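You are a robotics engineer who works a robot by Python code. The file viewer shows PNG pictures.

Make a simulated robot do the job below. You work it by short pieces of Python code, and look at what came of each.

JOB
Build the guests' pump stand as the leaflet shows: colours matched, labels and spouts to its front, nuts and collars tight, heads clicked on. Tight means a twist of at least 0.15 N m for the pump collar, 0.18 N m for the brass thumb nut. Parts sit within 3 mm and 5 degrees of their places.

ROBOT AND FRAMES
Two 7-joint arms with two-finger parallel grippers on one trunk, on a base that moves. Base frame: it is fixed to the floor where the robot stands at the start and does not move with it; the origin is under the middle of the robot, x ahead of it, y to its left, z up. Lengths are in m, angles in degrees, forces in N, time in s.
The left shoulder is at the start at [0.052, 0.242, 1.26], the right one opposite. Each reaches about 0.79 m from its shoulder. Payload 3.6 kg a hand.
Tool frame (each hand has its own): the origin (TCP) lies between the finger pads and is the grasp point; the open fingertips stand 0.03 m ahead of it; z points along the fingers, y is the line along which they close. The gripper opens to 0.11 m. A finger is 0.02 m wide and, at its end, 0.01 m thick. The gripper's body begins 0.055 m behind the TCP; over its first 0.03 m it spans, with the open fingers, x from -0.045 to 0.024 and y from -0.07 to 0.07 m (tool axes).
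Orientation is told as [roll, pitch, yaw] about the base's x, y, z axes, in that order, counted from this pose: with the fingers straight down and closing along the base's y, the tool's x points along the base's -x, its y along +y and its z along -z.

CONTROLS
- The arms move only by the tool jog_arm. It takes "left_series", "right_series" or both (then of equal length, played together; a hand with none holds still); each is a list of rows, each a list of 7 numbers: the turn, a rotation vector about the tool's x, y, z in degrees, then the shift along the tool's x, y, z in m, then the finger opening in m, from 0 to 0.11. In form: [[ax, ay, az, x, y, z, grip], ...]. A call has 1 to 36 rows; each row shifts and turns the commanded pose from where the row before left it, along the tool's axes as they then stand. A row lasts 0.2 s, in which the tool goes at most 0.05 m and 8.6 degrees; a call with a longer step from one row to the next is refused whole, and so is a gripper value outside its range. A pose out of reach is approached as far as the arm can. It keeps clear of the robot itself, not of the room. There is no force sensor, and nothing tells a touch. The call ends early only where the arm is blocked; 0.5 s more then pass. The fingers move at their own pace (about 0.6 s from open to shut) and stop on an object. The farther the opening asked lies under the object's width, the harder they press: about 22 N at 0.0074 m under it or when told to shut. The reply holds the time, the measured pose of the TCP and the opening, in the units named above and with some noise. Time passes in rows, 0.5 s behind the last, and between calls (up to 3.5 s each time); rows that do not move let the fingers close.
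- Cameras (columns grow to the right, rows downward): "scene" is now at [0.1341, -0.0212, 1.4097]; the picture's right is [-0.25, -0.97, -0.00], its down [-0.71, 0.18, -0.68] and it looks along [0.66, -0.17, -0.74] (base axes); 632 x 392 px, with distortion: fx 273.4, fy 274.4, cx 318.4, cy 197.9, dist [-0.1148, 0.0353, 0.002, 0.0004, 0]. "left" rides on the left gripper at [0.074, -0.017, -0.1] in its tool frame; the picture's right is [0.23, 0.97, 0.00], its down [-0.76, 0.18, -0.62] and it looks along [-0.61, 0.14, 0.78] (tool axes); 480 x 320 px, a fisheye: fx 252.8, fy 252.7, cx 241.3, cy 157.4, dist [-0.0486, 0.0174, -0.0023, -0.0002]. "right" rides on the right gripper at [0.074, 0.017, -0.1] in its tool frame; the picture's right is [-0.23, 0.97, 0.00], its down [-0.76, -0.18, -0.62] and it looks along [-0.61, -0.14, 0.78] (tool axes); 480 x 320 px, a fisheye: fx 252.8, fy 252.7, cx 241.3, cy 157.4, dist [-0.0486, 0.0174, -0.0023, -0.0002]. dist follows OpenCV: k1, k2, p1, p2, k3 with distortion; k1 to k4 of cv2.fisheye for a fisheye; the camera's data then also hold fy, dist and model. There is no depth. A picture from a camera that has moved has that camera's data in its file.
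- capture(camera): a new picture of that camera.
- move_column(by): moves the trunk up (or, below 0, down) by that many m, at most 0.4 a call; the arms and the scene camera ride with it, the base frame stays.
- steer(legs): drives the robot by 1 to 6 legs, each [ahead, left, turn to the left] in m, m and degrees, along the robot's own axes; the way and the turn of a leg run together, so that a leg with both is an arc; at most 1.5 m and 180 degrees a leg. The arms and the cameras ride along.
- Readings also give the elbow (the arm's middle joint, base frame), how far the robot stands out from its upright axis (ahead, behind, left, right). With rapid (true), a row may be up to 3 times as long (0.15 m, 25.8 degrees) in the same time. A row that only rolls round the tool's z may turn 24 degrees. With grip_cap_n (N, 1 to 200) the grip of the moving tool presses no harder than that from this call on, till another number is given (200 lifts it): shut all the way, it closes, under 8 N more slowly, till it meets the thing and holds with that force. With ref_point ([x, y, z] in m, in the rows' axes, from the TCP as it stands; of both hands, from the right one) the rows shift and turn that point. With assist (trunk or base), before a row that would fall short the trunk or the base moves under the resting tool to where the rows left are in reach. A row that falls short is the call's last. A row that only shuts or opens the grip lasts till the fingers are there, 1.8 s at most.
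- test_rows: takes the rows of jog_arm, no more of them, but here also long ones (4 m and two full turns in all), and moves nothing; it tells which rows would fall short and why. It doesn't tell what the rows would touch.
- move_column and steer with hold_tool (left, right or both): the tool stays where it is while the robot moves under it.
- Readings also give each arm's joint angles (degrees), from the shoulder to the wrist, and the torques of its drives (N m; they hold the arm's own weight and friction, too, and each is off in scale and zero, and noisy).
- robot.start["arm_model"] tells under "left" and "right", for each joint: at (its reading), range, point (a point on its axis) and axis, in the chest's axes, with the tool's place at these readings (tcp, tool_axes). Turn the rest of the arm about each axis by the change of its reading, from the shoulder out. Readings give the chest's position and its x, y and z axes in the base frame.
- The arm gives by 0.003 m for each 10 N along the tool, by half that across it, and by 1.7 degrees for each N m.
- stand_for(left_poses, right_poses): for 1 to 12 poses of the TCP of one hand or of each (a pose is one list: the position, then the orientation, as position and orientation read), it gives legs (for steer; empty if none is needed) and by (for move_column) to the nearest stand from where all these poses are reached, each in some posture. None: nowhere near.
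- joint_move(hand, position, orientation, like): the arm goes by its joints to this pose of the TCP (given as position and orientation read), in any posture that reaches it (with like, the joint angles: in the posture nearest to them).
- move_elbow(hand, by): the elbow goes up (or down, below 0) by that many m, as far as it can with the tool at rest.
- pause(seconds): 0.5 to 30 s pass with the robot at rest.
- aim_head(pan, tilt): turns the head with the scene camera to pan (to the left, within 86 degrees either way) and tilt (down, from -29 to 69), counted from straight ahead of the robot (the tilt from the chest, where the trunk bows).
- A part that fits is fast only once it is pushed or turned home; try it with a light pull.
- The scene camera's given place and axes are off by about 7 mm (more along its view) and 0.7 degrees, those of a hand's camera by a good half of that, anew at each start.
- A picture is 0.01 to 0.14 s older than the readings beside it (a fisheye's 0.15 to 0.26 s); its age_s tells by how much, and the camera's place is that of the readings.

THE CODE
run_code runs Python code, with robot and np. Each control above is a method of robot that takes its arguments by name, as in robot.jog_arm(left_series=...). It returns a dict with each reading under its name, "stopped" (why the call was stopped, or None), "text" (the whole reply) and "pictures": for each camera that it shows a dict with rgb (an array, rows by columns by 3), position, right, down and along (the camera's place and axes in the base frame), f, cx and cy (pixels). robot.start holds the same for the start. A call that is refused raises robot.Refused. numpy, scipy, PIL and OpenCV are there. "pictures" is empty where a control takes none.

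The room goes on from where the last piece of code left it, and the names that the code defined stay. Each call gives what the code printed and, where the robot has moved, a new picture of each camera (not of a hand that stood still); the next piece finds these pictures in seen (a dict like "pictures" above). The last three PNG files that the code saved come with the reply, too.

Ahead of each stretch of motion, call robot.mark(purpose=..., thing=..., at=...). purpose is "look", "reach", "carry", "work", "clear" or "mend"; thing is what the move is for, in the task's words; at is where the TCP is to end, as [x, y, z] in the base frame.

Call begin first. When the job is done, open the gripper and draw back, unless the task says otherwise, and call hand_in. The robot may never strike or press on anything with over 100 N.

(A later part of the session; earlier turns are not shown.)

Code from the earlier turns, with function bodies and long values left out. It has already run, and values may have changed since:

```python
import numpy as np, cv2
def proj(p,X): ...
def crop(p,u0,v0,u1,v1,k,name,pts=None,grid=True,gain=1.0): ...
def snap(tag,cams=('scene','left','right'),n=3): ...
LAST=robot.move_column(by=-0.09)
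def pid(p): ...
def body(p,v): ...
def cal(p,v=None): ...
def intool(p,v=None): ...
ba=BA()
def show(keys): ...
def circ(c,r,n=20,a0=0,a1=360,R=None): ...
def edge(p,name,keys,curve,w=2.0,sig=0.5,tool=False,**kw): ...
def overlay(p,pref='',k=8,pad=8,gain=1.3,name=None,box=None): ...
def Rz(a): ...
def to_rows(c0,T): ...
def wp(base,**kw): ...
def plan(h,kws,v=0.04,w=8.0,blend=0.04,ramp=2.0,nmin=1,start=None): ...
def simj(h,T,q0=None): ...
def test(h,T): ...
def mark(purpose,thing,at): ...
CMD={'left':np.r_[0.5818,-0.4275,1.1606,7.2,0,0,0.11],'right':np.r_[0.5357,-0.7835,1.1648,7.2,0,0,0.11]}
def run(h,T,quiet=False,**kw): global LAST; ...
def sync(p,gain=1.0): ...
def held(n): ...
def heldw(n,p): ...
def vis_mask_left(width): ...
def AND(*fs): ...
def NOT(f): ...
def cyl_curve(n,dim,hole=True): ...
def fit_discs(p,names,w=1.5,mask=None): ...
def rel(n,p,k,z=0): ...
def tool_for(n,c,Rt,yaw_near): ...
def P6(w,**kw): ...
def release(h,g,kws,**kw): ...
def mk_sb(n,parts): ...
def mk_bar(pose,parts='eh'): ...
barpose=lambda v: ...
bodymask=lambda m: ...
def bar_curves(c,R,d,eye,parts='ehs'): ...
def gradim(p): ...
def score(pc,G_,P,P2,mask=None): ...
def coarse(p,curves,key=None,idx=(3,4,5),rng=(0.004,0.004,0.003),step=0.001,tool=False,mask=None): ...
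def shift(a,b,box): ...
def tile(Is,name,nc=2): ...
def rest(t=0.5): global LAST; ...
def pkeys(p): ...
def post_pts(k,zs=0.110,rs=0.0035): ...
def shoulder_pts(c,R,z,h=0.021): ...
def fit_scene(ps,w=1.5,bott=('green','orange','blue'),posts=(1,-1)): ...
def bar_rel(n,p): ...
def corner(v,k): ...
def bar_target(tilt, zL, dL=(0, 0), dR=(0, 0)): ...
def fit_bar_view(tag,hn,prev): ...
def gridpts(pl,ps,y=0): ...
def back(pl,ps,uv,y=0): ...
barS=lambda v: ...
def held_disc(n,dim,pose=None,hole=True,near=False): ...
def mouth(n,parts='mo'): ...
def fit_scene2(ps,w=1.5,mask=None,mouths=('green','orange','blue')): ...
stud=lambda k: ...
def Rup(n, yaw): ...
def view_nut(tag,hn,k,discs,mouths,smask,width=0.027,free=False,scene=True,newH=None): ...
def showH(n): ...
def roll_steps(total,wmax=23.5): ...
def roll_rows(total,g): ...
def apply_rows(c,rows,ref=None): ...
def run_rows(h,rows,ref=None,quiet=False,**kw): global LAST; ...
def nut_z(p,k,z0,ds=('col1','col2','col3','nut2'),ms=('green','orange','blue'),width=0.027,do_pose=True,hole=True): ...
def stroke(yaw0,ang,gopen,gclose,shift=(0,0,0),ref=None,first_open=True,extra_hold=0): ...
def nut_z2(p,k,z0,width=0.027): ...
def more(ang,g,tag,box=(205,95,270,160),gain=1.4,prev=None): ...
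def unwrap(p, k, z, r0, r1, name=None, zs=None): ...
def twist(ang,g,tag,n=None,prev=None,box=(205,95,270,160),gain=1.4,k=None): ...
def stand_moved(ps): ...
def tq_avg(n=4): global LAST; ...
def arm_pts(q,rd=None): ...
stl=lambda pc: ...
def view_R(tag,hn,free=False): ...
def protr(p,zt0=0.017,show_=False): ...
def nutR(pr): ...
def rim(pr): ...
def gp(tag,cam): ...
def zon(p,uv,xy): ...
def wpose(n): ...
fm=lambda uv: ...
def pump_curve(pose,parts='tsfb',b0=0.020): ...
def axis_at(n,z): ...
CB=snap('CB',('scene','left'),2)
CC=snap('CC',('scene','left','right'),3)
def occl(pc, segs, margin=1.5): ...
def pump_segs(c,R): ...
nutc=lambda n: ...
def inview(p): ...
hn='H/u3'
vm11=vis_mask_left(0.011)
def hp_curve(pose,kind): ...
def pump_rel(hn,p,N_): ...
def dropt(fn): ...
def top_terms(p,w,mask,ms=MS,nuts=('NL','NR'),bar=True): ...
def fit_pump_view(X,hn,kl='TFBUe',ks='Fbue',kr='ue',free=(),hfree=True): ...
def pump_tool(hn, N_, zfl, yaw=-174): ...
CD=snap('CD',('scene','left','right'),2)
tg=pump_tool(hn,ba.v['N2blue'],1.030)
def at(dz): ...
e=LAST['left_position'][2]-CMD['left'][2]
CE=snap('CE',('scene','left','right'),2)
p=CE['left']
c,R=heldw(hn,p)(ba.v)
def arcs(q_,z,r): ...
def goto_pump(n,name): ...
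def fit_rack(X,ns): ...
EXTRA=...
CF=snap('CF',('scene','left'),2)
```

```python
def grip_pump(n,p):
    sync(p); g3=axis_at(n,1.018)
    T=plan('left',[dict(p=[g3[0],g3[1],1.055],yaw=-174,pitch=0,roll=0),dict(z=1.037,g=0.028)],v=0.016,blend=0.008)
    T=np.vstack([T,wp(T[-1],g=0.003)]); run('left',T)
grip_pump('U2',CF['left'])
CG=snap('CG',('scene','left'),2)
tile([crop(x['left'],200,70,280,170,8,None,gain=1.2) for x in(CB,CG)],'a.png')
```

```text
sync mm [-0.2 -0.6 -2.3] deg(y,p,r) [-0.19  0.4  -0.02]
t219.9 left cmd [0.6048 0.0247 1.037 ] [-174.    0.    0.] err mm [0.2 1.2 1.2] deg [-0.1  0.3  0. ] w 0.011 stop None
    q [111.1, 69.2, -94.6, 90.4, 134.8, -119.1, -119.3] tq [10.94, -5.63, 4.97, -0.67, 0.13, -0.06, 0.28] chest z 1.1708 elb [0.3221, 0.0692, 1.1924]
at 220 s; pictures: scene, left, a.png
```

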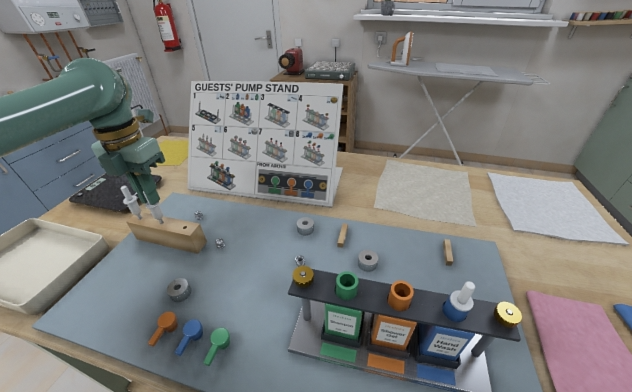

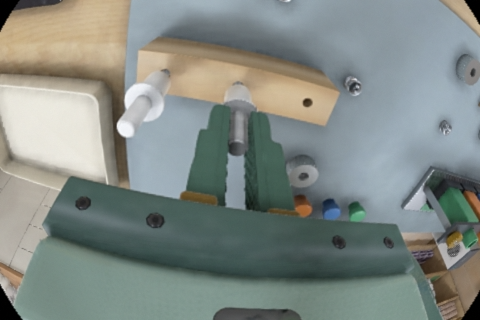

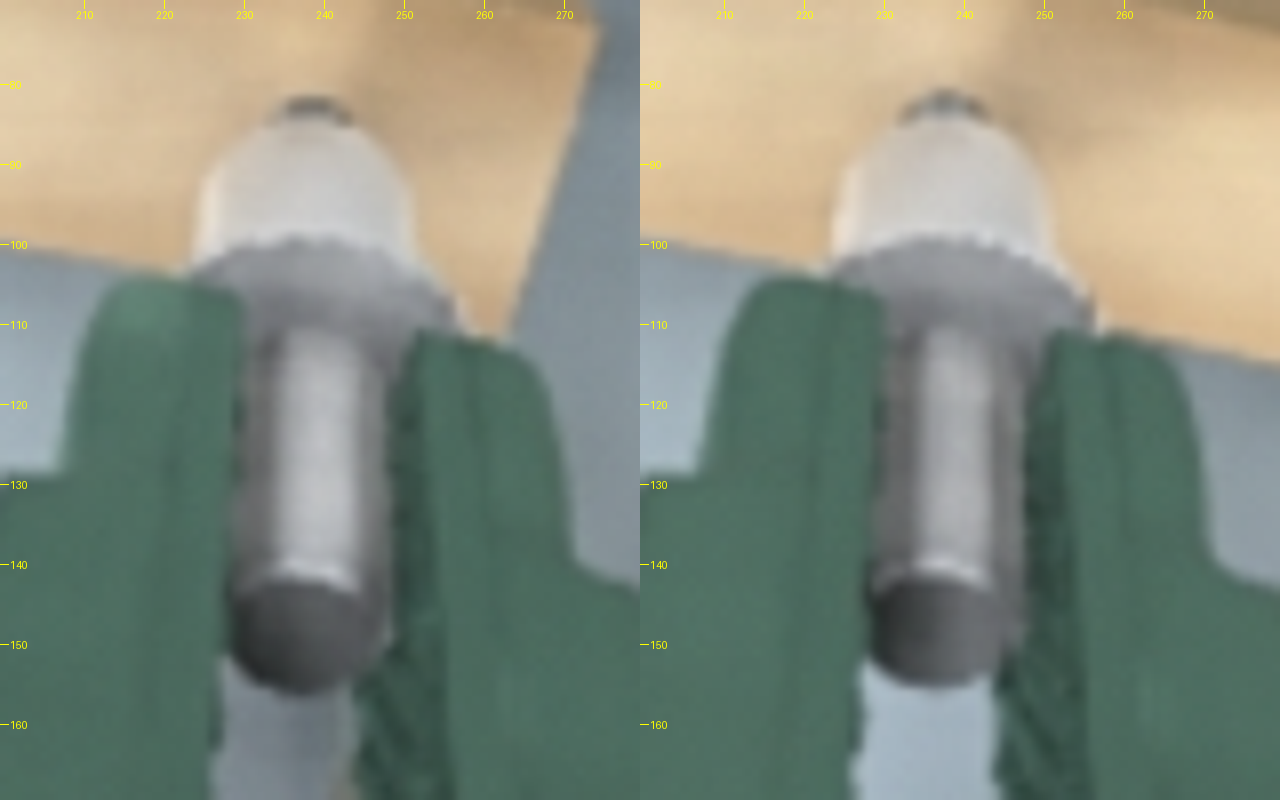

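```python
def carry_pump(N_,name,comp=(-0.0015,-0.0015)):
    c=CMD['left']; x,y=N_[0]-0.0005+comp[0],N_[1]+comp[1]
    T1=plan('left',[dict(z=1.125),dict(p=[c[0]-0.012,c[1]-0.13,1.192]),dict(p=[x,y,1.192],pitch=0.4)],v=0.042,w=8,blend=0.02,ramp=2.5)
    T2=plan('left',[dict(z=1.110)],start=T1[-1],v=0.025,ramp=2)
    T=np.vstack([T1,T2]); print(len(T),test('left',T))
    mark('carry',name,[N_[0],N_[1],1.066]); run('left',T); rest()
carry_pump(ba.v['N2orange'],'second pump')
CH=snap('CH',('scene','left','right'),2); p=CH['left']; pkeys(p)
hn='H/u2'; ba.add(hn,ba.v['H/u3'].copy(),np.r_[np.radians([0.5,1,0.01]),0.001,0.0005,0.001],reset=True)
coarse(p,[mouth('2green'),nutc('NL'),nutc('NR')],rng=(0.002,0.002,0.002))
fit_pump_view(CH,hn,kl='TFB',ks='Fb',kr='')
pump_rel(hn,p,ba.v['N2orange'])
tile([overlay(p,'',8,box=(190,50,290,170),gain=1.2),overlay(CH['scene'],'',10,box=(370,240,460,325),gain=1.2)],'a.png',2)
```

```text
23 every row is in reach
t225.0 left cmd [ 0.5546 -0.464   1.11  ] [-174.     0.4    0. ] err mm [-0.8  0.7  2.4] deg [-0.1 -0.   0.1] w 0.011 stop None
    q [130.0, 7.5, -97.6, 100.8, 149.4, -98.3, -61.8] tq [12.28, -0.38, 4.03, -3.28, 0.02, -0.02, 0.31] chest z 1.1751 elb [0.4837, -0.1835, 1.3257]
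t225.5 left cmd [ 0.5546 -0.464   1.11  ] [-174.     0.4    0. ] err mm [-0.8  0.8  2.6] deg [ 0.  -0.   0.1] w 0.011 stop None
    q [130.1, 7.6, -97.6, 100.8, 149.4, -98.3, -61.8] tq [12.57, 0.17, 4.45, -3.52, 0.05, 0.03, 0.29] chest z 1.1751 elb [0.4852, -0.1857, 1.3272]
coarse n/CH:left [1. 0. 0.]
n/CH:left [ 0.0267 -0.0765  0.0519] [ 1.2647 -0.5224  0.3211] +- [0.06 0.09 0.04] [0.2 0.1 0.1]
n/CH:scene [ 0.002   0.034  -0.0173] [ 0.6355 -0.0279  0.9362] +- [0.05 0.06 0.05] [0.4 0.4 0.3]
n/CH:right [-0.0681  0.0336  0.0602] [ 0.1623 -0.6654  0.145 ] +- [0.07 0.08 0.07] [0.4 0.4 0.5]
H/u2 deg [ 0.21 -1.95  0.  ] mm [0.55 0.07 4.51]
tip [ -4.7   -1.89 -59.88]
body end [-2.92 -1.46 10.09]
flange [-1.98 -1.23 47.08]
tilt deg [1.45 0.35]
at 225 s; pictures: scene, left, a.png
```

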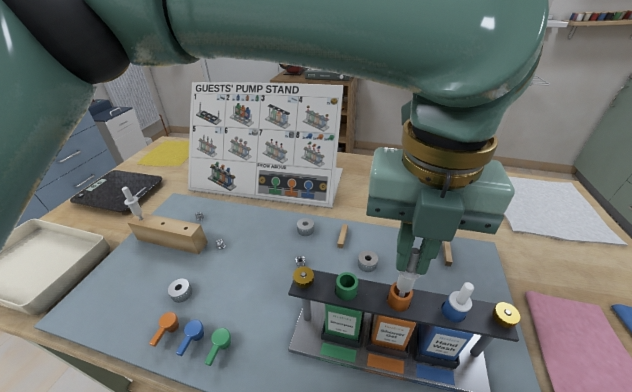

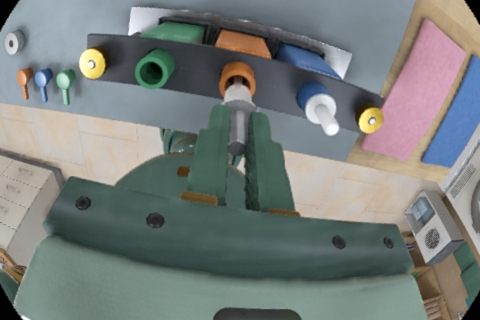

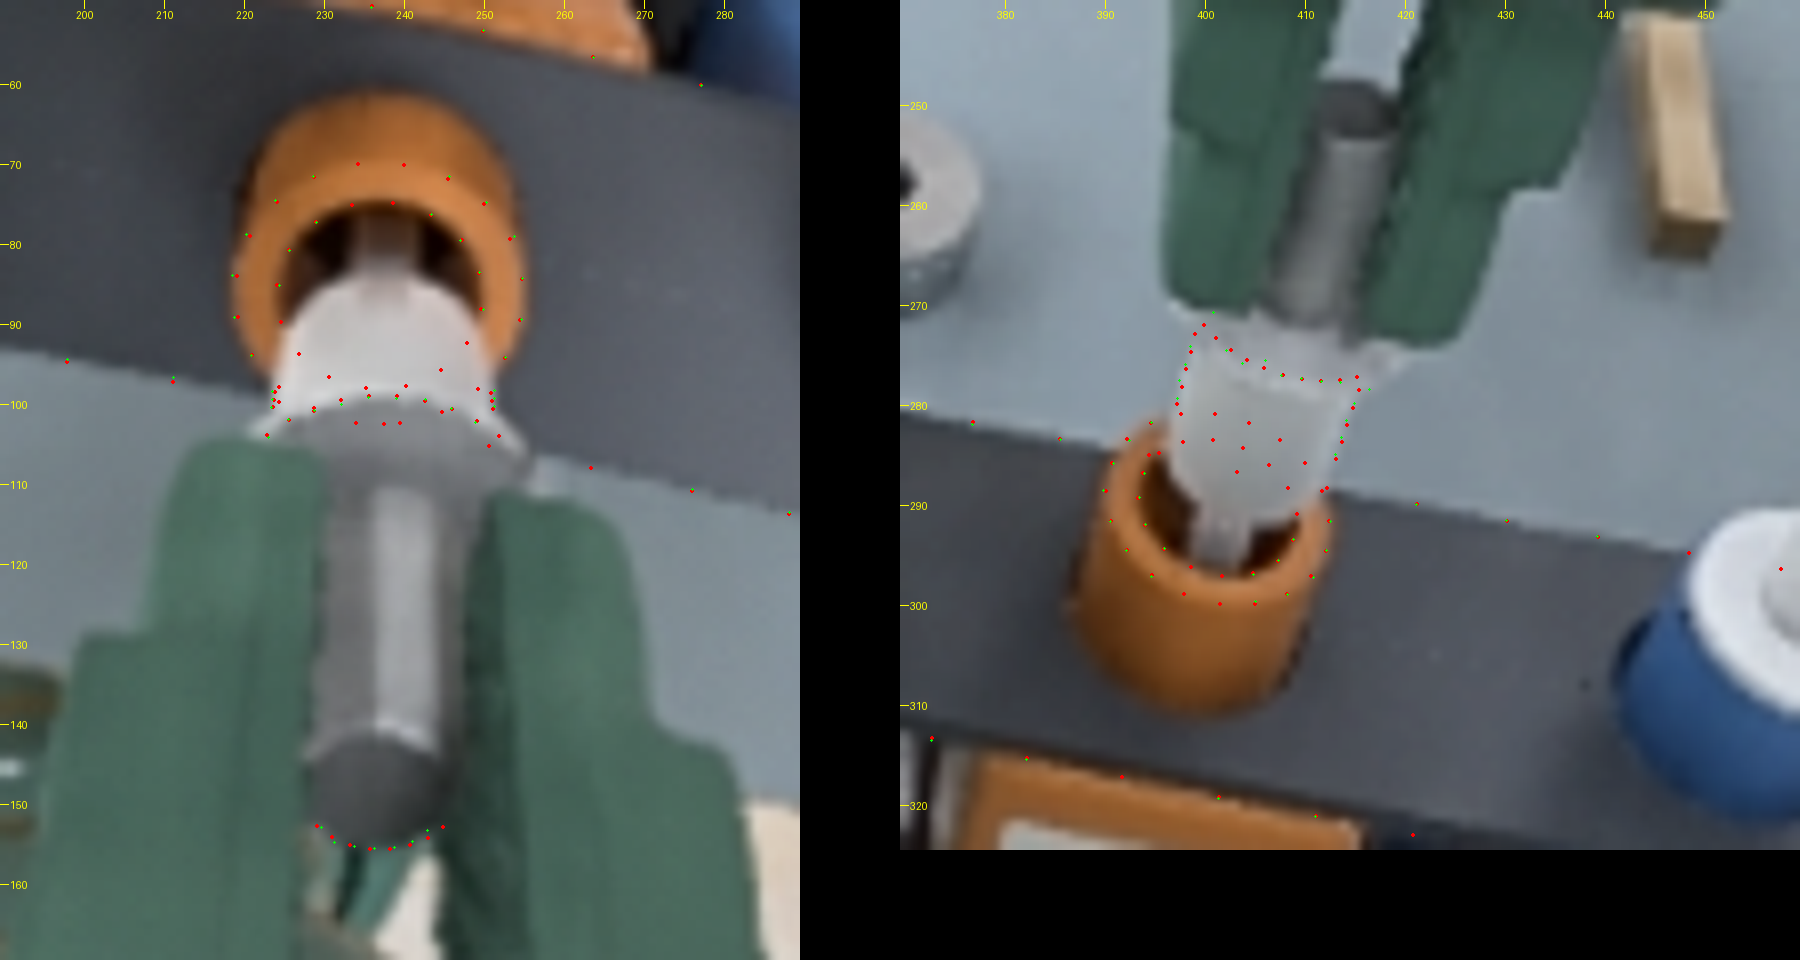

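```python
def prof(p,u0,u1,v0,v1,ch=2): return p['rgb'][v0:v1,u0:u1,ch].astype(float).mean(1)
def cross(pf,v0,rising):
    g=np.gradient(pf)*(1 if rising else -1); i=g.argmax(); a,b,c=g[max(i-1,0)],g[i],g[min(i+1,len(g)-1)]; return round(v0+i+0.5*(a-c)/(a-2*b+c),2)
def pump_px(p):
    return [cross(prof(p,234,239,150,162,0),150,True),cross(prof(p,234,240,139,146,0),139,False),cross(prof(p,234,241,96,104,0),96,False),cross(prof(p,230,232,80,92),80,True),cross(prof(p,244,246,80,92),80,True)]
for x in(CB,CC,CD,CG,CH): print(x['left']['tag'],pump_px(x['left']))
pt=intool(p); c,R=held('H/u3')(ba.v)
for s_,r_ in((0,-0.0055),(0,0.0055),(0.03,0.013),(0.07,0.006)):
    P_=c-R[:,2]*s_+[r_,0,0]; u=proj(pt,np.array([P_,P_+[0.001,0,0],P_+[0,0,0.001]])); print(s_,u[0].round(1),'dv/dx,dv/dz',(u[1:,1]-u[0,1]).round(2))
```

```text
CB [np.float64(156.4), np.float64(141.89), np.float64(99.29), np.float64(86.35), np.float64(85.74)]
CC [np.float64(156.12), np.float64(141.86), np.float64(99.19), np.float64(85.95), np.float64(85.76)]
CD [np.float64(156.1), np.float64(141.85), np.float64(99.08), np.float64(85.53), np.float64(85.54)]
CG [np.float64(155.44), np.float64(141.44), np.float64(99.17), np.float64(85.36), np.float64(85.81)]
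CH [np.float64(161.5), np.float64(141.31), np.float64(99.17), np.float64(85.15), np.float64(85.28)]
0 [234.8 156.2] dv/dx,dv/dz [-1.49 -1.18]
0 [239.4 139.1] dv/dx,dv/dz [-1.64 -1.13]
0.03 [242.1 100.5] dv/dx,dv/dz [-1.5  -0.73]
0.07 [239.4  86.5] dv/dx,dv/dz [-1.21 -0.5 ]
at 225 s; pictures: none, as the robot has not moved
```

```python
ba.v[hn]=ba.v['H/u3']+[0,0,0,-0.0004,0,0.001]
dropt(lambda k:k in('CH:scene/hp','CH:left/hp')); ba.solve(3,free=['n/'+pid(q_) for q_ in CH.values()])
pump_rel(hn,p,ba.v['N2orange'])
def seat_pump(hn,p,N_):
    sync(p); tg=pump_tool(hn,N_,1.0318); c=CMD['left'].copy(); print(tg)
    at=lambda dz:np.r_[tg[0],tg[1],tg[2]+dz,tg[3:6],c[6]]
    run('left',np.array([at(z) for z in(0.042,0.039,0.035,0.030,0.024)]))
    e=LAST['left_position'][2]-CMD['left'][2]
    if e<0.002:
        run('left',np.array([at(z) for z in(0.017,0.009,0.003,0.0,-0.0015)]))
    rest()
seat_pump(hn,p,ba.v['N2orange'])
CI=snap('CI',('scene','left'),2)
tile([crop(CI['left'],190,50,290,170,8,None,gain=1.2),crop(CI['scene'],370,245,450,325,11,None,gain=1.2)],'a.png',2)
```

```text
tip [ -2.4   -1.31 -60.03]
body end [-1.95 -1.18  9.97]
flange [-1.72 -1.11 46.96]
tilt deg [0.37 0.11]
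sync mm [0.2 0.5 2.6] deg(y,p,r) [ 0.21  0.07 -0.02]
[   0.5563   -0.4625    1.0674 -174.0006    0.8486   -0.0839]
t226.7 left cmd [ 0.5563 -0.4625  1.0914] [-174.     0.8   -0.1] err mm [ 1.1  0.  -0.8] deg [ 0.1  0.3 -0.4] w 0.011 stop None
    q [127.6, 7.4, -98.4, 102.2, 145.6, -96.6, -61.7] tq [12.68, -0.05, 4.63, -3.4, 0.05, -0.02, 0.24] chest z 1.1751 elb [0.4955, -0.182, 1.3156]
t227.9 left cmd [ 0.5563 -0.4625  1.0659] [-174.     0.8   -0.1] err mm [0.1 0.6 2.4] deg [ 0.1  0.3 -0.4] w 0.011 stop None
    q [124.8, 7.2, -99.6, 103.5, 141.5, -94.4, -61.1] tq [11.06, -0.83, 3.55, -2.82, -0.17, 0.06, 0.27] chest z 1.1752 elb [0.5004, -0.1848, 1.3018]
t228.4 left cmd [ 0.5563 -0.4625  1.0659] [-174.     0.8   -0.1] err mm [0.2 0.6 2.4] deg [-0.   0.3 -0.4] w 0.011 stop None
    q [124.8, 7.2, -99.6, 103.5, 141.5, -94.5, -61.1] tq [11.75, -1.09, 3.74, -2.79, -0.12, 0.06, 0.26] chest z 1.1752 elb [0.5014, -0.1806, 1.3024]
at 228 s; pictures: scene, left, a.png
```

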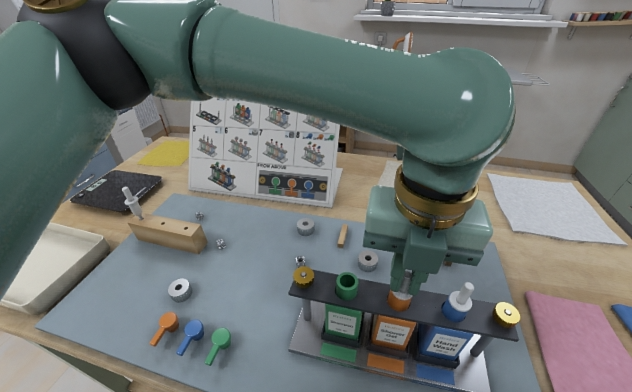

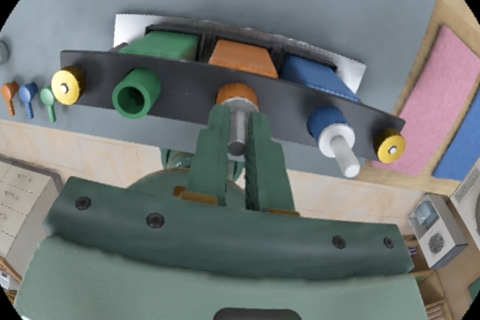

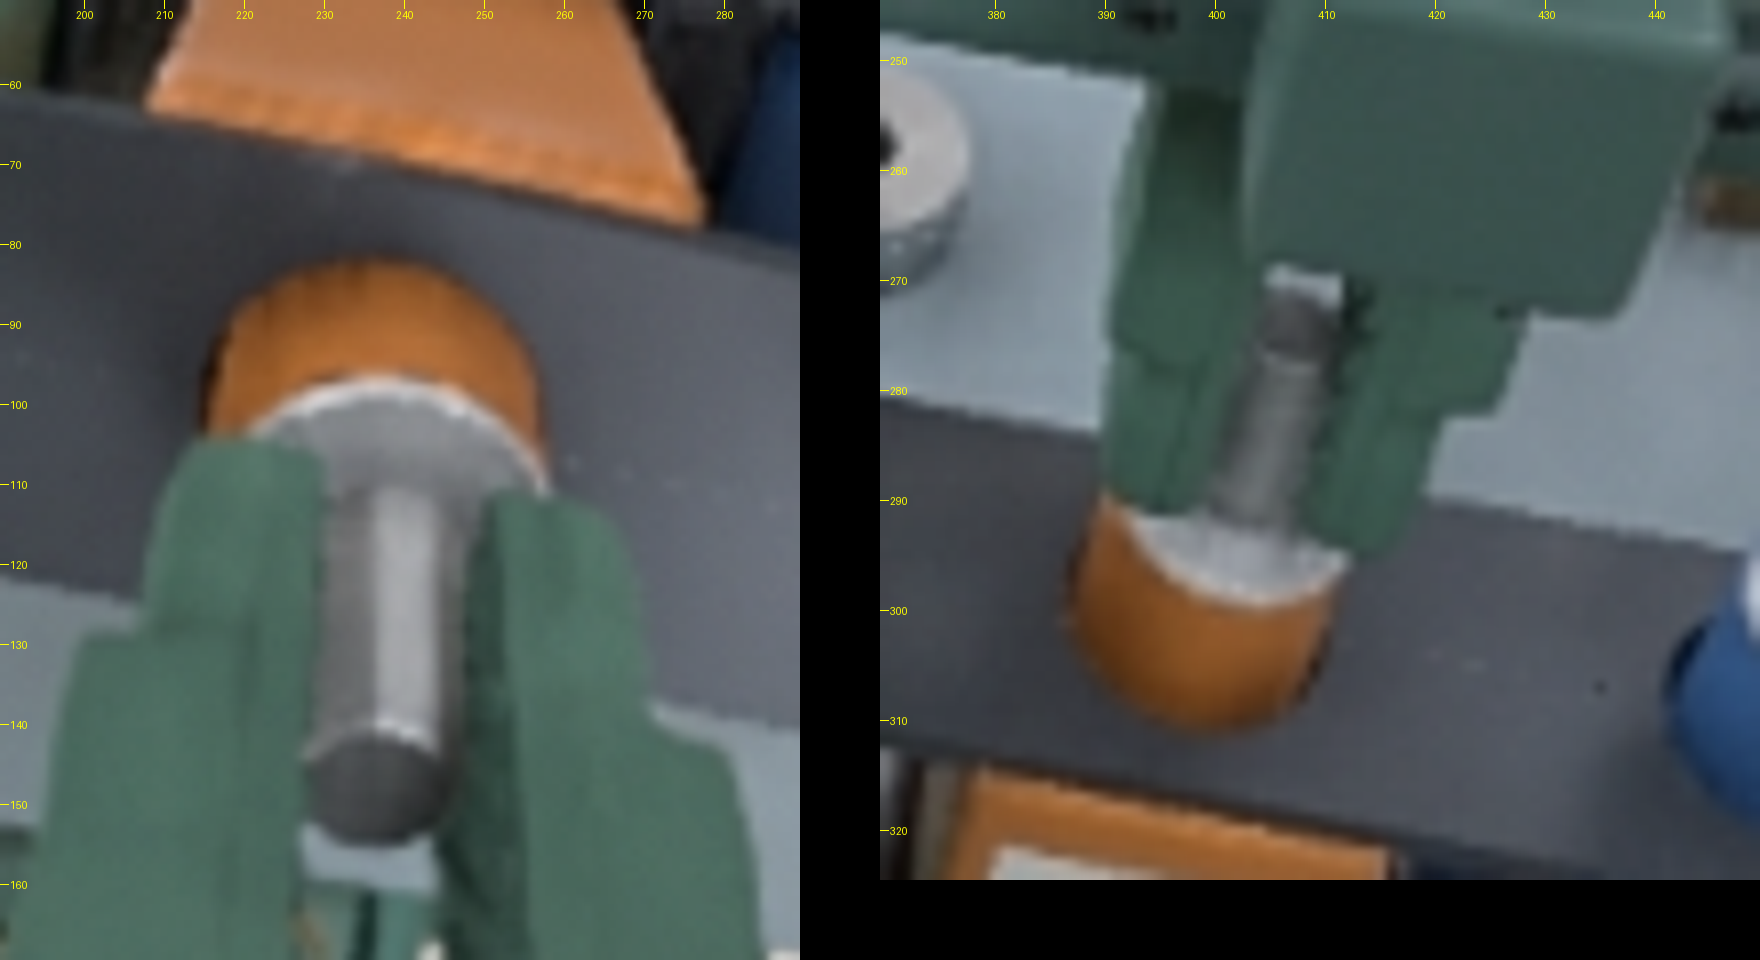

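```python
EXTRA+=[(np.r_[ba.v['N2orange'],1.03],np.r_[ba.v['N2orange'],1.063],0.006),(np.r_[ba.v['N2orange'],1.031],np.r_[ba.v['N2orange'],1.033],0.0135)]; OPEN=['2green']
goto_pump('U1','third pump')
CJ=snap('CJ',('scene','left'),2); fit_rack(CJ,['U1'])
```

```text
16 every row is in reach [[0.5563, -0.4625, 1.0659], [0.5563, -0.4625, 1.0777], [0.5569, -0.4543, 1.1104], [0.5605, -0.4082, 1.114]]
t232.3 left cmd [0.5986 0.0844 1.075 ] [-174.    0.    0.] err mm [-0.5 -0.5 -0.9] deg [-0.3 -0.  -0.5] w 0.0318 stop None
    q [118.2, 69.4, -98.7, 78.9, 138.8, -124.9, -128.3] tq [11.19, -6.53, 5.15, -0.54, 0.0, 0.14, 0.32] chest z 1.1736 elb [0.3148, 0.067, 1.2113]
t232.8 left cmd [0.5986 0.0844 1.075 ] [-174.    0.    0.] err mm [-0.  -0.2 -1.2] deg [-0.3 -0.  -0.4] w 0.0318 stop None
    q [118.1, 69.3, -98.7, 78.8, 138.7, -124.8, -128.4] tq [11.05, -7.26, 4.99, -0.51, 0.01, 0.06, 0.28] chest z 1.1736 elb [0.3148, 0.067, 1.2113]
coarse n/CJ:left [2. 0. 1.]
n/CJ:left [-0.0363  0.1467  0.036 ] [ 1.2784 -0.2433 -0.1021] +- [0.06 0.06 0.05] [0.2 0.1 0.4]
tcp [0.6003 0.0848 1.0732] stem top in tool [-1.6  0.1 41.1]
at 233 s; pictures: scene, left, a.png
```

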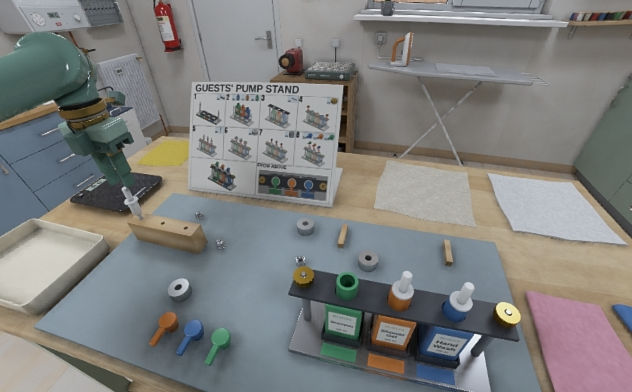

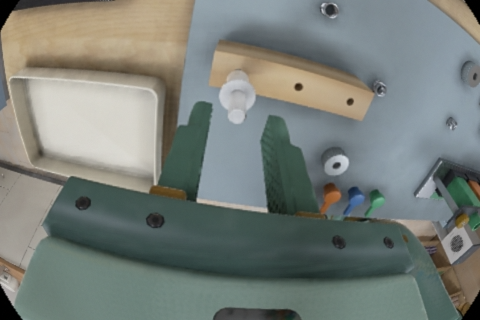

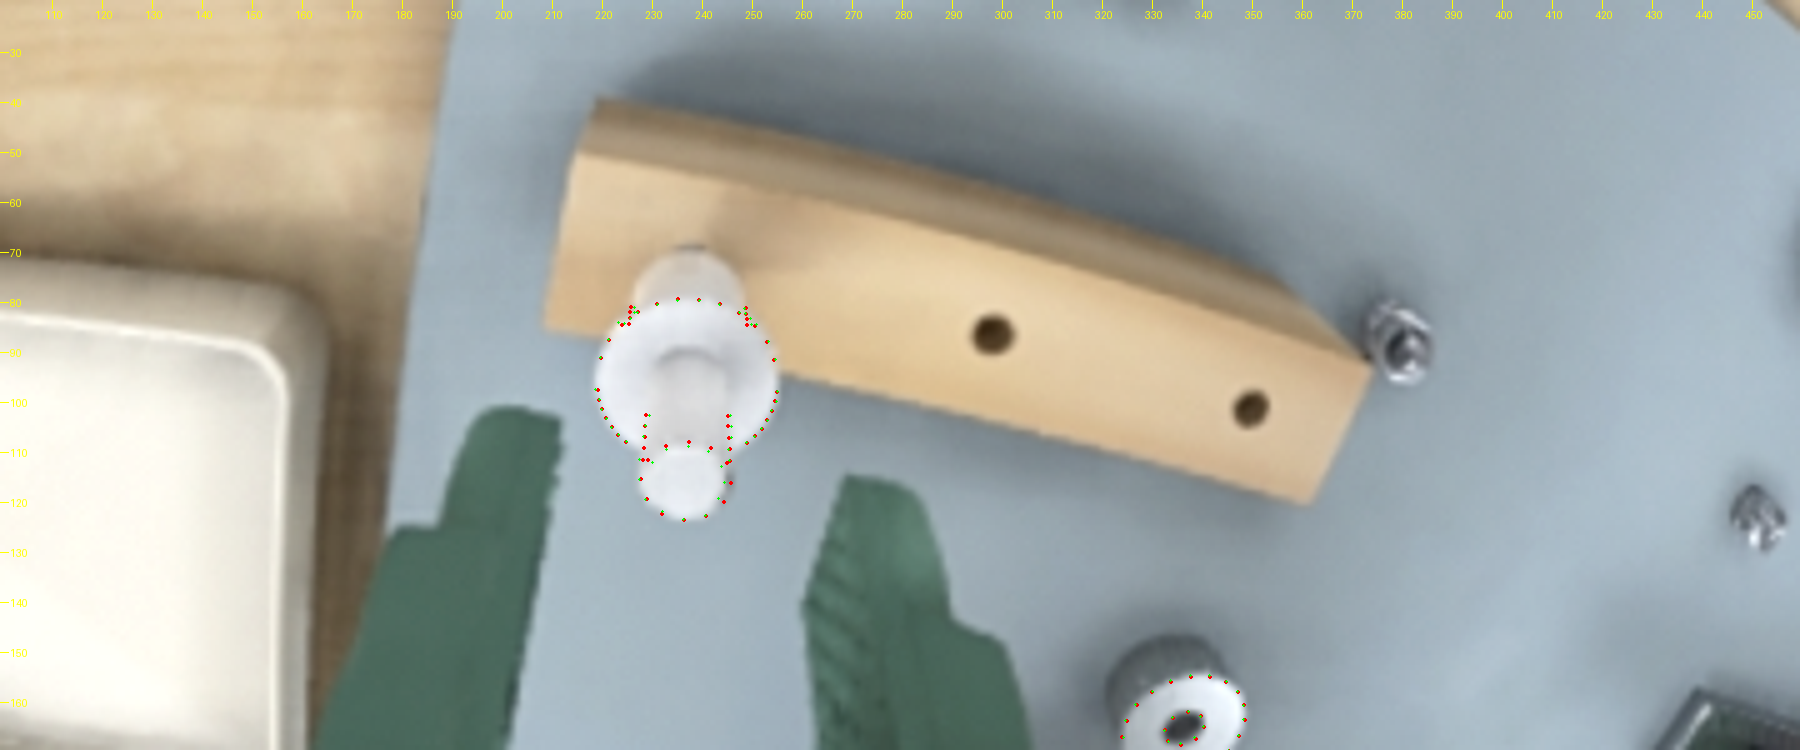

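```python
grip_pump('U1',CJ['left'])
CK=snap('CK',('left',),2); px=pump_px(CK['left']); print(px,LAST['left_gripper_width'])
if abs(LAST['left_gripper_width']-0.011)<0.001 and abs(px[1]-141.6)<2.5 and abs(px[2]-99.2)<2.5:
    carry_pump(ba.v['N2green'],'third pump',comp=(0,0))
    CL_=snap('CL',('scene','left'),2); p=CL_['left']; pkeys(p)
    print(pump_px(p))
    hn='H/u1'; ba.add(hn,ba.v['H/u3'].copy(),np.r_[np.radians([0.2,0.3,0.01]),0.001,0.0005,0.001],reset=True)
    coarse(p,[nutc('NL'),nutc('NR'),mouth('2green')],rng=(0.002,0.002,0.002),mask=vm11)
    fit_pump_view(CL_,hn,kl='TFB',ks='b',kr='')
    pump_rel(hn,p,ba.v['N2green'])
    tile([overlay(p,'',8,box=(190,50,290,170),gain=1.2),overlay(CL_['scene'],'',10,box=(300,230,390,315),gain=1.2)],'a.png',2)
```

```text
sync mm [ 1.7  0.4 -1.8] deg(y,p,r) [-0.33 -0.18  0.27]
t234.7 left cmd [0.5986 0.0844 1.037 ] [-174.    0.    0.] err mm [-0.4 -0.9 -2.7] deg [-0.1  0.1  0.1] w 0.0111 stop None
    q [112.8, 70.9, -97.9, 81.3, 133.2, -117.6, -131.2] tq [11.36, -6.1, 5.26, -0.2, 0.03, 0.06, 0.26] chest z 1.1736 elb [0.3126, 0.0727, 1.1968]
[np.float64(157.53), np.float64(143.36), np.float64(100.17), np.float64(86.08), np.float64(86.36)] 0.0111
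23 every row is in reach
t239.6 left cmd [ 0.5481 -0.3934  1.11  ] [-174.     0.4    0. ] err mm [ 1.3  0.9 -0.8] deg [ 0.  -0.1  0.2] w 0.0111 stop None
    q [133.5, 19.6, -101.8, 111.1, 148.9, -95.8, -66.6] tq [12.29, -1.06, 4.33, -3.27, 0.05, 0.04, 0.25] chest z 1.1724 elb [0.4655, -0.1199, 1.3358]
t240.1 left cmd [ 0.5481 -0.3934  1.11  ] [-174.     0.4    0. ] err mm [ 1.4  0.8 -0.4] deg [ 0.  -0.1  0.2] w 0.0111 stop None
    q [133.5, 19.6, -101.8, 111.0, 149.0, -95.8, -66.6] tq [12.26, -1.86, 4.21, -3.88, 0.05, 0.04, 0.27] chest z 1.1724 elb [0.4645, -0.1205, 1.3363]
[np.float64(161.5), np.float64(143.25), np.float64(100.13), np.float64(85.73), np.float64(85.72)]
coarse n/CL:left [ 1. -1.  1.]
n/CL:left [ 0.0386 -0.0714 -0.0439] [ 0.785  -0.7729  0.5051] +- [0.07 0.09 0.04] [0.2 0.1 0.2]
n/CL:scene [-0.013   0.033  -0.0221] [0.5392 0.0659 0.9341] +- [0.06 0.06 0.05] [0.4 0.5 0.3]
H/u1 deg [ 0.08 -0.98 -0.  ] mm [-0.23  0.26  4.02]
tip [ -0.09  -0.7  -62.41]
body end [ 0.43 -0.75  7.59]
flange [ 0.7  -0.77 44.59]
tilt deg [ 0.42 -0.04]
at 240 s; pictures: scene, left, a.png
```

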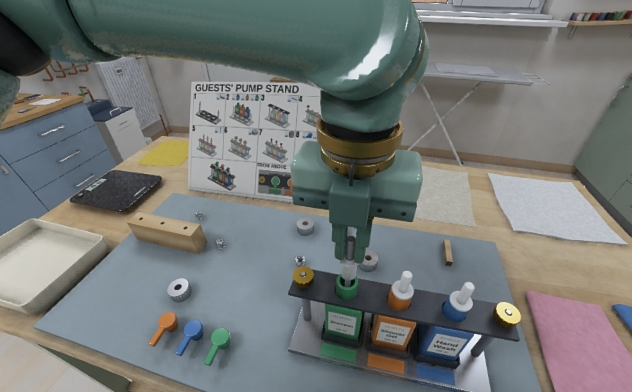

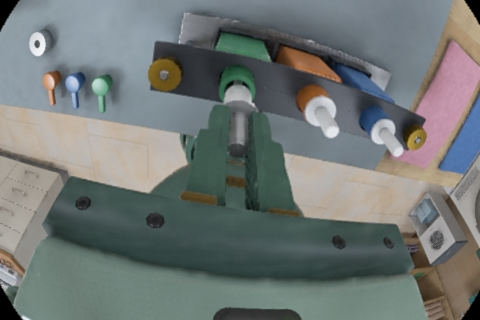

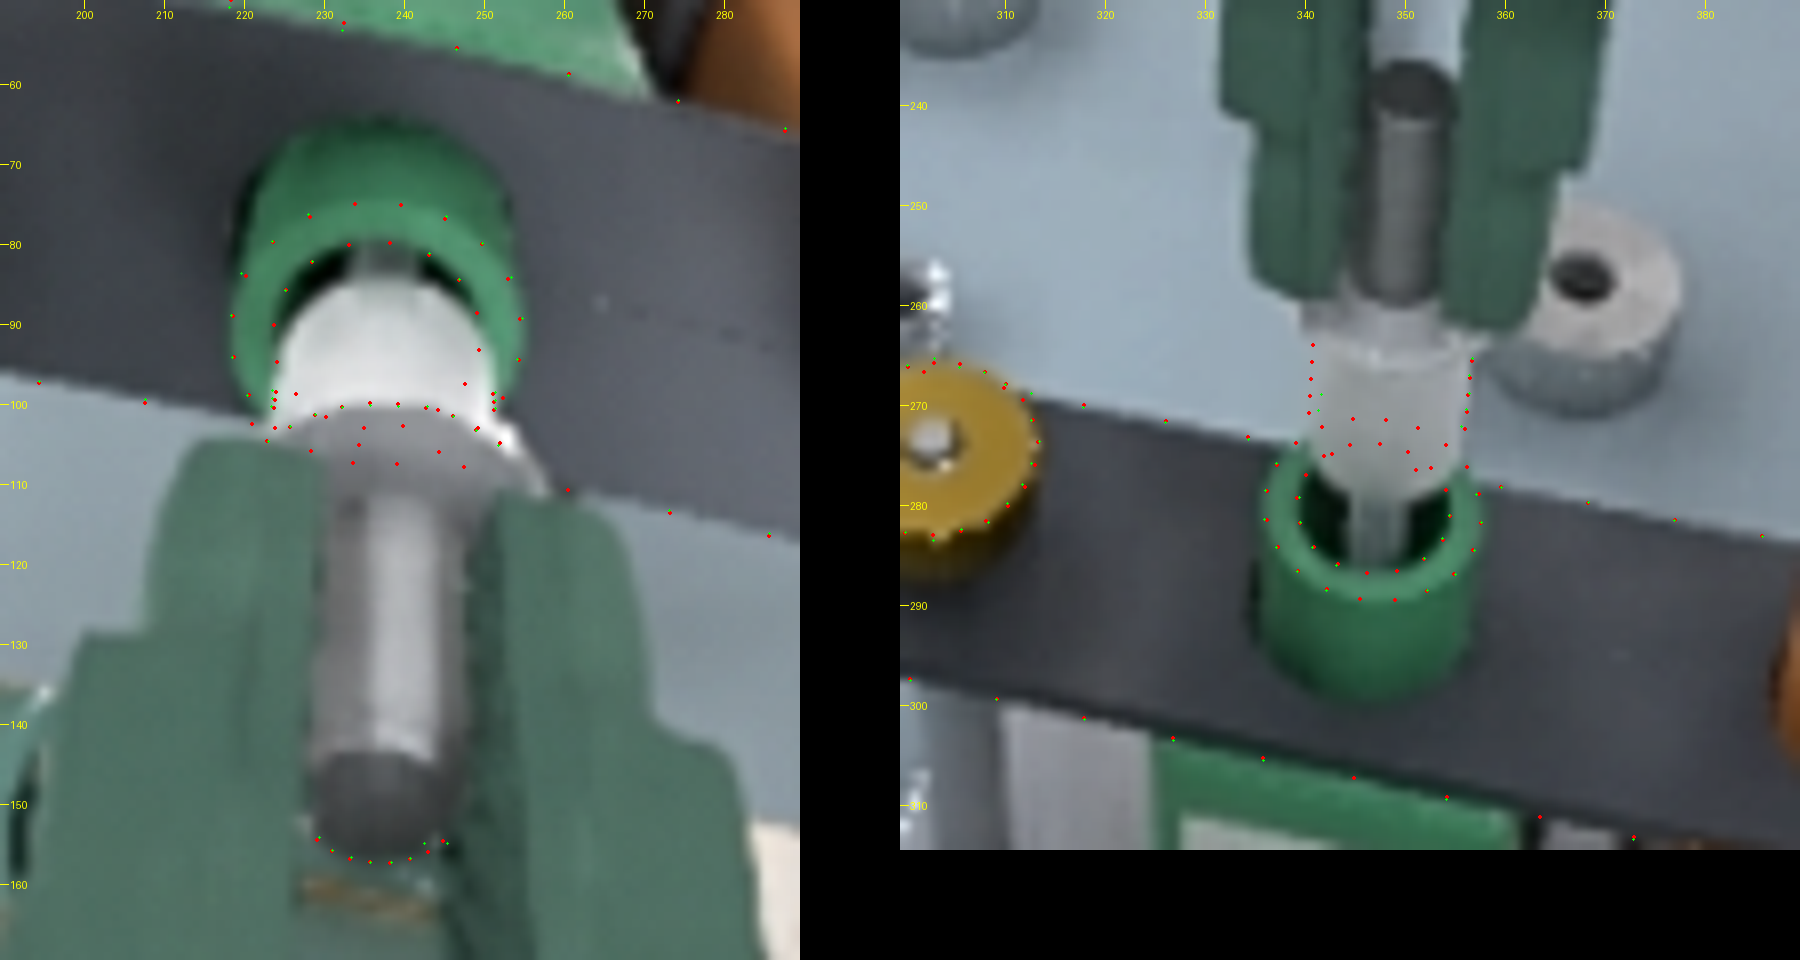

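```python
ba.v[hn]=ba.v['H/u3']+[0,0,0,-0.0001,0.0001,-0.001]
dropt(lambda k:k in('CL:scene/hp','CL:left/hp')); ba.solve(3,free=['n/'+pid(q_) for q_ in CL_.values()])
pump_rel(hn,p,ba.v['N2green'])
seat_pump(hn,p,ba.v['N2green'])
CM=snap('CM',('scene','left'),2)
tile([crop(CM['left'],190,50,290,170,8,None,gain=1.2),crop(CM['scene'],305,235,385,315,11,None,gain=1.2)],'a.png',2)
```

```text
tip [  0.93  -0.46 -61.03]
body end [ 1.29 -0.5   8.97]
flange [ 1.48 -0.53 45.97]
tilt deg [ 0.29 -0.04]
sync mm [ 1.6 -0.5 -0.4] deg(y,p,r) [ 0.23  0.16 -0.15]
[   0.548    -0.3933    1.0654 -174.0006    0.8486   -0.0839]
t241.7 left cmd [ 0.548  -0.3933  1.0894] [-174.     0.8   -0.1] err mm [-1.7 -0.5 -1.6] deg [-0.3  0.2 -0.4] w 0.0111 stop None
    q [130.8, 19.8, -102.3, 113.1, 144.7, -93.5, -66.2] tq [12.61, -2.43, 4.38, -3.85, -0.06, 0.1, 0.27] chest z 1.1724 elb [0.4686, -0.1189, 1.3249]
t242.9 left cmd [ 0.548  -0.3933  1.0639] [-174.     0.8   -0.1] err mm [-1.8 -0.7  1.7] deg [-0.4  0.2 -0.4] w 0.0111 stop None
    q [128.0, 19.7, -103.3, 114.4, 140.5, -91.4, -65.5] tq [8.86, -3.65, 2.13, -1.7, -0.21, 0.25, 0.35] chest z 1.1733 elb [0.4746, -0.1178, 1.3082]
t243.4 left cmd [ 0.548  -0.3933  1.0639] [-174.     0.8   -0.1] err mm [-1.8 -0.8  1.7] deg [-0.3  0.2 -0.4] w 0.0111 stop None
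    q [128.0, 19.7, -103.3, 114.4, 140.5, -91.5, -65.4] tq [9.82, -3.31, 2.0, -2.06, -0.07, 0.16, 0.3] chest z 1.1732 elb [0.4792, -0.1175, 1.3126]
at 243 s; pictures: scene, left, a.png
```

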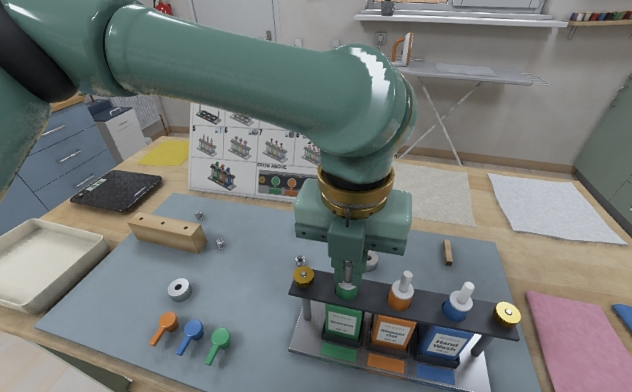

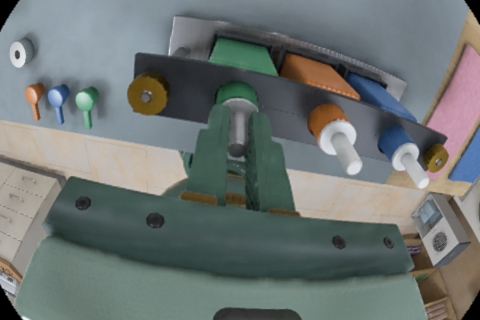

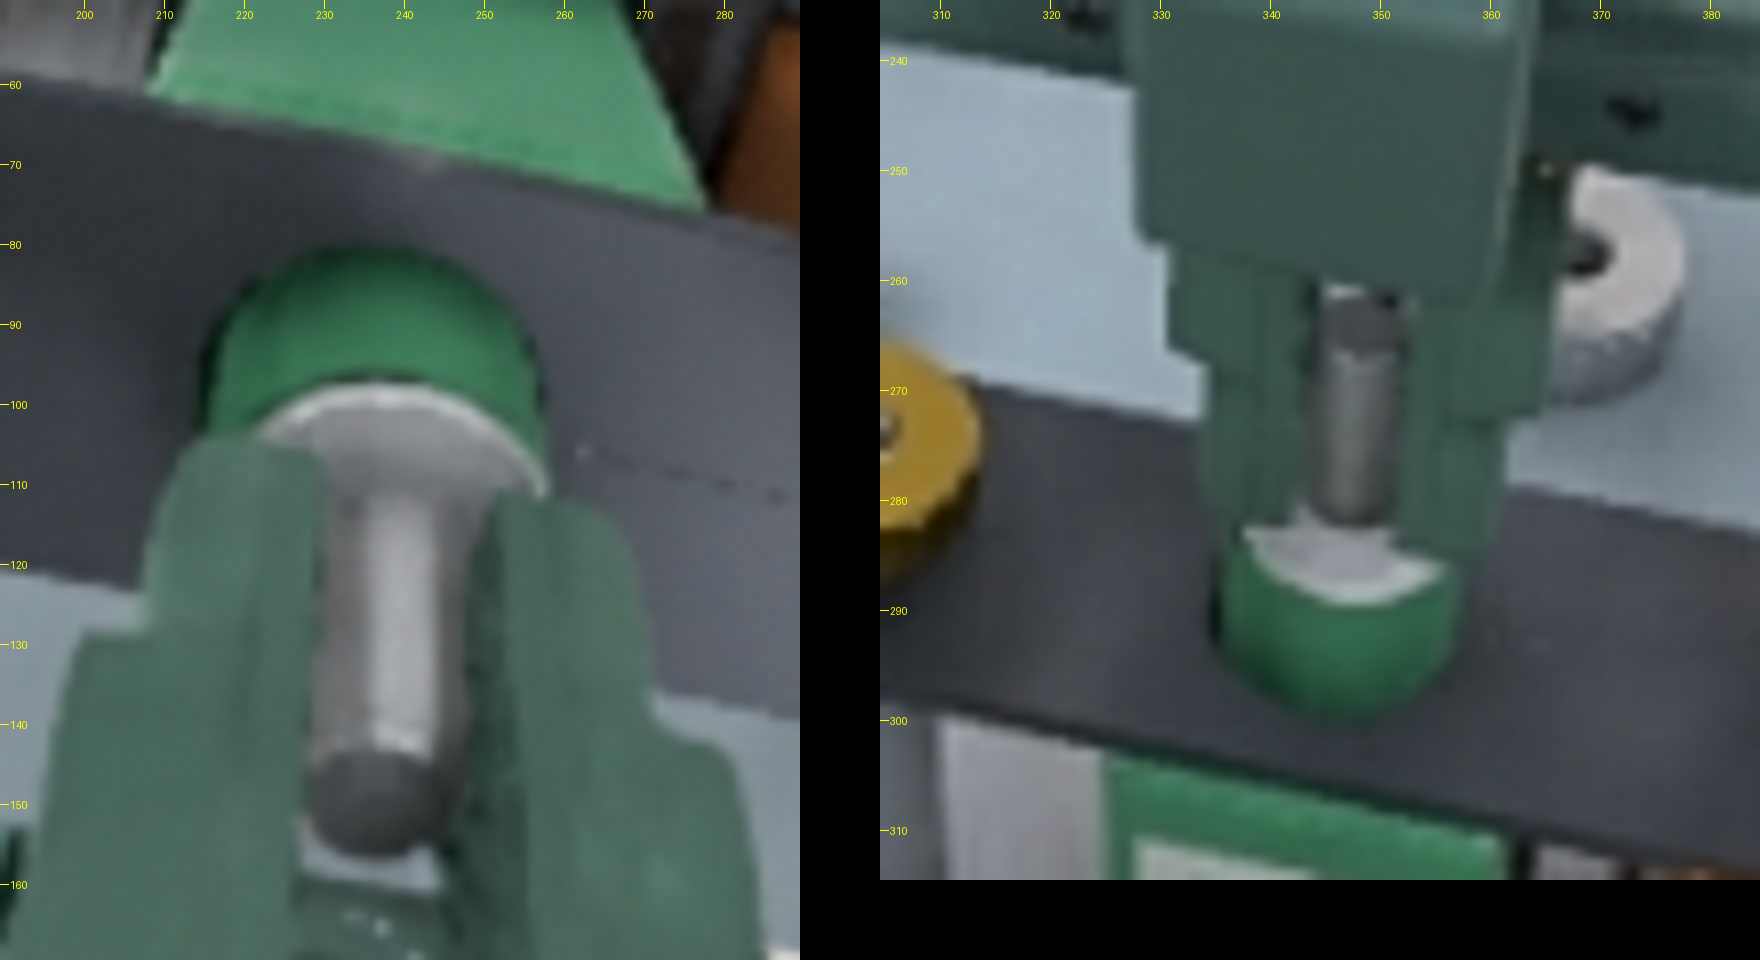

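```python
EXTRA+=[(np.r_[ba.v['N2green'],1.03],np.r_[ba.v['N2green'],1.063],0.006),(np.r_[ba.v['N2green'],1.031],np.r_[ba.v['N2green'],1.033],0.0135)]; OPEN=[]
c2=ba.v['col2']; st=wp(CMD['left'],g=0.032)
kws=[dict(z=1.112),dict(p=[c2[0],c2[1],1.10],yaw=-105,pitch=0,roll=0,g=0.054),dict(z=0.965,yaw=-60)]
T=np.vstack([st,plan('left',kws,start=st,v=0.04,w=8.0,blend=0.025)])
print(len(T),test('left',T)); print(T.round(3)); qs,_=simj('left',np.vstack([T,wp(T[-1],z=0.9265)])); print(qs[-1],arm_pts(qs[-1])[[3,4,5]].round(3))
T3=np.vstack([T[[1,3,10,-1]],wp(T[-1],z=0.9265),wp(T[-1],z=1.10,yaw=0),wp(T[-1],p=[0.563,-0.5331,1.10],yaw=66),wp(T[-1],p=[0.563,-0.5331,1.05],yaw=66),wp(T[-1],p=[0.563,-0.5331,1.05],yaw=-100),wp(T[-1],p=[0.563,-0.5331,1.05],yaw=-279)])
print(robot.test_rows(left_series=to_rows(CMD['left'],T3))['text'])
```

```text
19 every row is in reach
[[   0.548   -0.393    1.064 -174.001    0.849   -0.084    0.032]
 [   0.548   -0.393    1.073 -174.001    0.849   -0.084    0.032]
 [   0.551   -0.393    1.101 -172.684    0.832   -0.082    0.032]
 [   0.566   -0.394    1.11  -165.172    0.74    -0.073    0.035]
 [   0.582   -0.395    1.109 -157.66     0.648   -0.064    0.037]
 [   0.597   -0.396    1.108 -150.148    0.555   -0.055    0.04 ]
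 [   0.613   -0.397    1.107 -142.636    0.463   -0.046    0.042]
 [   0.628   -0.397    1.105 -135.124    0.37    -0.037    0.044]
 [   0.644   -0.398    1.104 -127.612    0.278   -0.028    0.047]
 [   0.659   -0.399    1.103 -120.1      0.186   -0.018    0.049]
 [   0.674   -0.4      1.1   -112.588    0.097   -0.01     0.051]
 [   0.685   -0.4      1.093 -105.076    0.031   -0.003    0.053]
 [   0.69    -0.4      1.078  -97.563    0.      -0.       0.054]
 [   0.691   -0.4      1.055  -90.05     0.       0.       0.054]
 [   0.691   -0.4      1.033  -82.538    0.       0.       0.054]
 [   0.691   -0.4      1.01   -75.025    0.       0.       0.054]
 [   0.691   -0.4      0.988  -67.513    0.       0.       0.054]
 [   0.691   -0.4      0.971  -61.878    0.       0.       0.054]
 [   0.691   -0.4      0.965  -60.       0.       0.       0.054]]
[ 122.8028   -3.8474 -138.549    77.6926  149.3551  -61.9096    5.4144] [[ 0.515 -0.233  1.274]
 [ 0.587 -0.283  1.235]
 [ 0.69  -0.4    1.116]]
every row is in reach
at 243 s; pictures: scene
```

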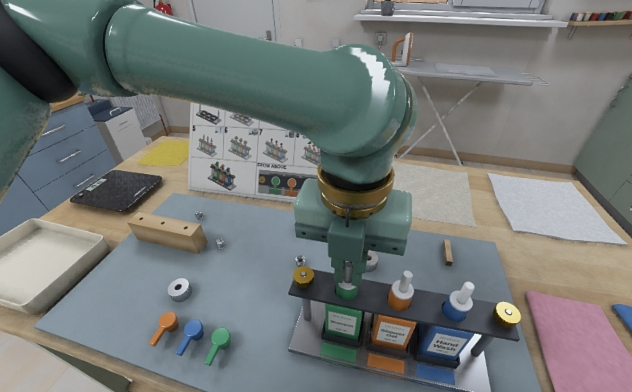

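```python
mark('reach','first pump collar',[c2[0],c2[1],0.9265])
run('left',T); rest()
DA=snap('DA',('scene','left'),3); p=DA['left']; pkeys(p)
def fit_collar_table(X,n,others=(),width=0.054):
    p=X['left']; pkeys(p); vm_=AND(vis_mask_left(width),inview(p))
    coarse(p,[cyl_curve(k,'cdim') for k in(n,)+tuple(others)],rng=(0.003,0.003,0.003),mask=vm_)
    for w in(1.6,1.1):
        fit_discs(p,(n,)+tuple(others),w,mask=vm_); ba.solve(3,free=['n/'+pid(p),n])
    show(['n/'+pid(p),n]); t,R=body(p,ba.v); print('tcp',t,'collar in tool',(R.T@(ba.v[n]-t)*1000).round(1))
fit_collar_table(DA,'col2')
tile([overlay(p,'',6,box=(160,40,320,170),gain=1.2),crop(DA['scene'],280,230,530,345,4,None,gain=1.2)],'a.png',2)
```

```text
t247.9 left cmd [ 0.6905 -0.4004  0.965 ] [-60.   0.   0.] err mm [-0.5 -0.8 -1.1] deg [-0.1  0.1  0.1] w 0.054 stop None
    q [117.4, 4.8, -120.3, 78.7, 138.2, -79.6, 19.4] tq [16.08, -1.85, 4.05, -3.18, 0.06, -0.02, 0.25] chest z 1.1721 elb [0.5186, -0.1937, 1.2529]
t248.4 left cmd [ 0.6905 -0.4004  0.965 ] [-60.   0.   0.] err mm [-0.5 -0.8 -0.9] deg [0.  0.1 0. ] w 0.054 stop None
    q [117.5, 4.8, -120.2, 78.8, 138.1, -79.6, 19.3] tq [16.39, -1.13, 3.96, -2.96, 0.1, 0.06, 0.24] chest z 1.1721 elb [0.5186, -0.1937, 1.2529]
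coarse n/DA:left [ 0. -1. -1.]
n/DA:left [-0.013   0.0155 -0.0001] [-0.4281 -0.7653 -0.3718] +- [0.1 0.1 0.1] [0.2 0.2 0.4]
col2 [ 0.6905 -0.4004  0.9137] [0.  0.  0.1]
tcp [ 0.6896 -0.4022  0.9635] collar in tool [ 1.   1.8 49.7]
at 248 s; pictures: scene, left, a.png
```

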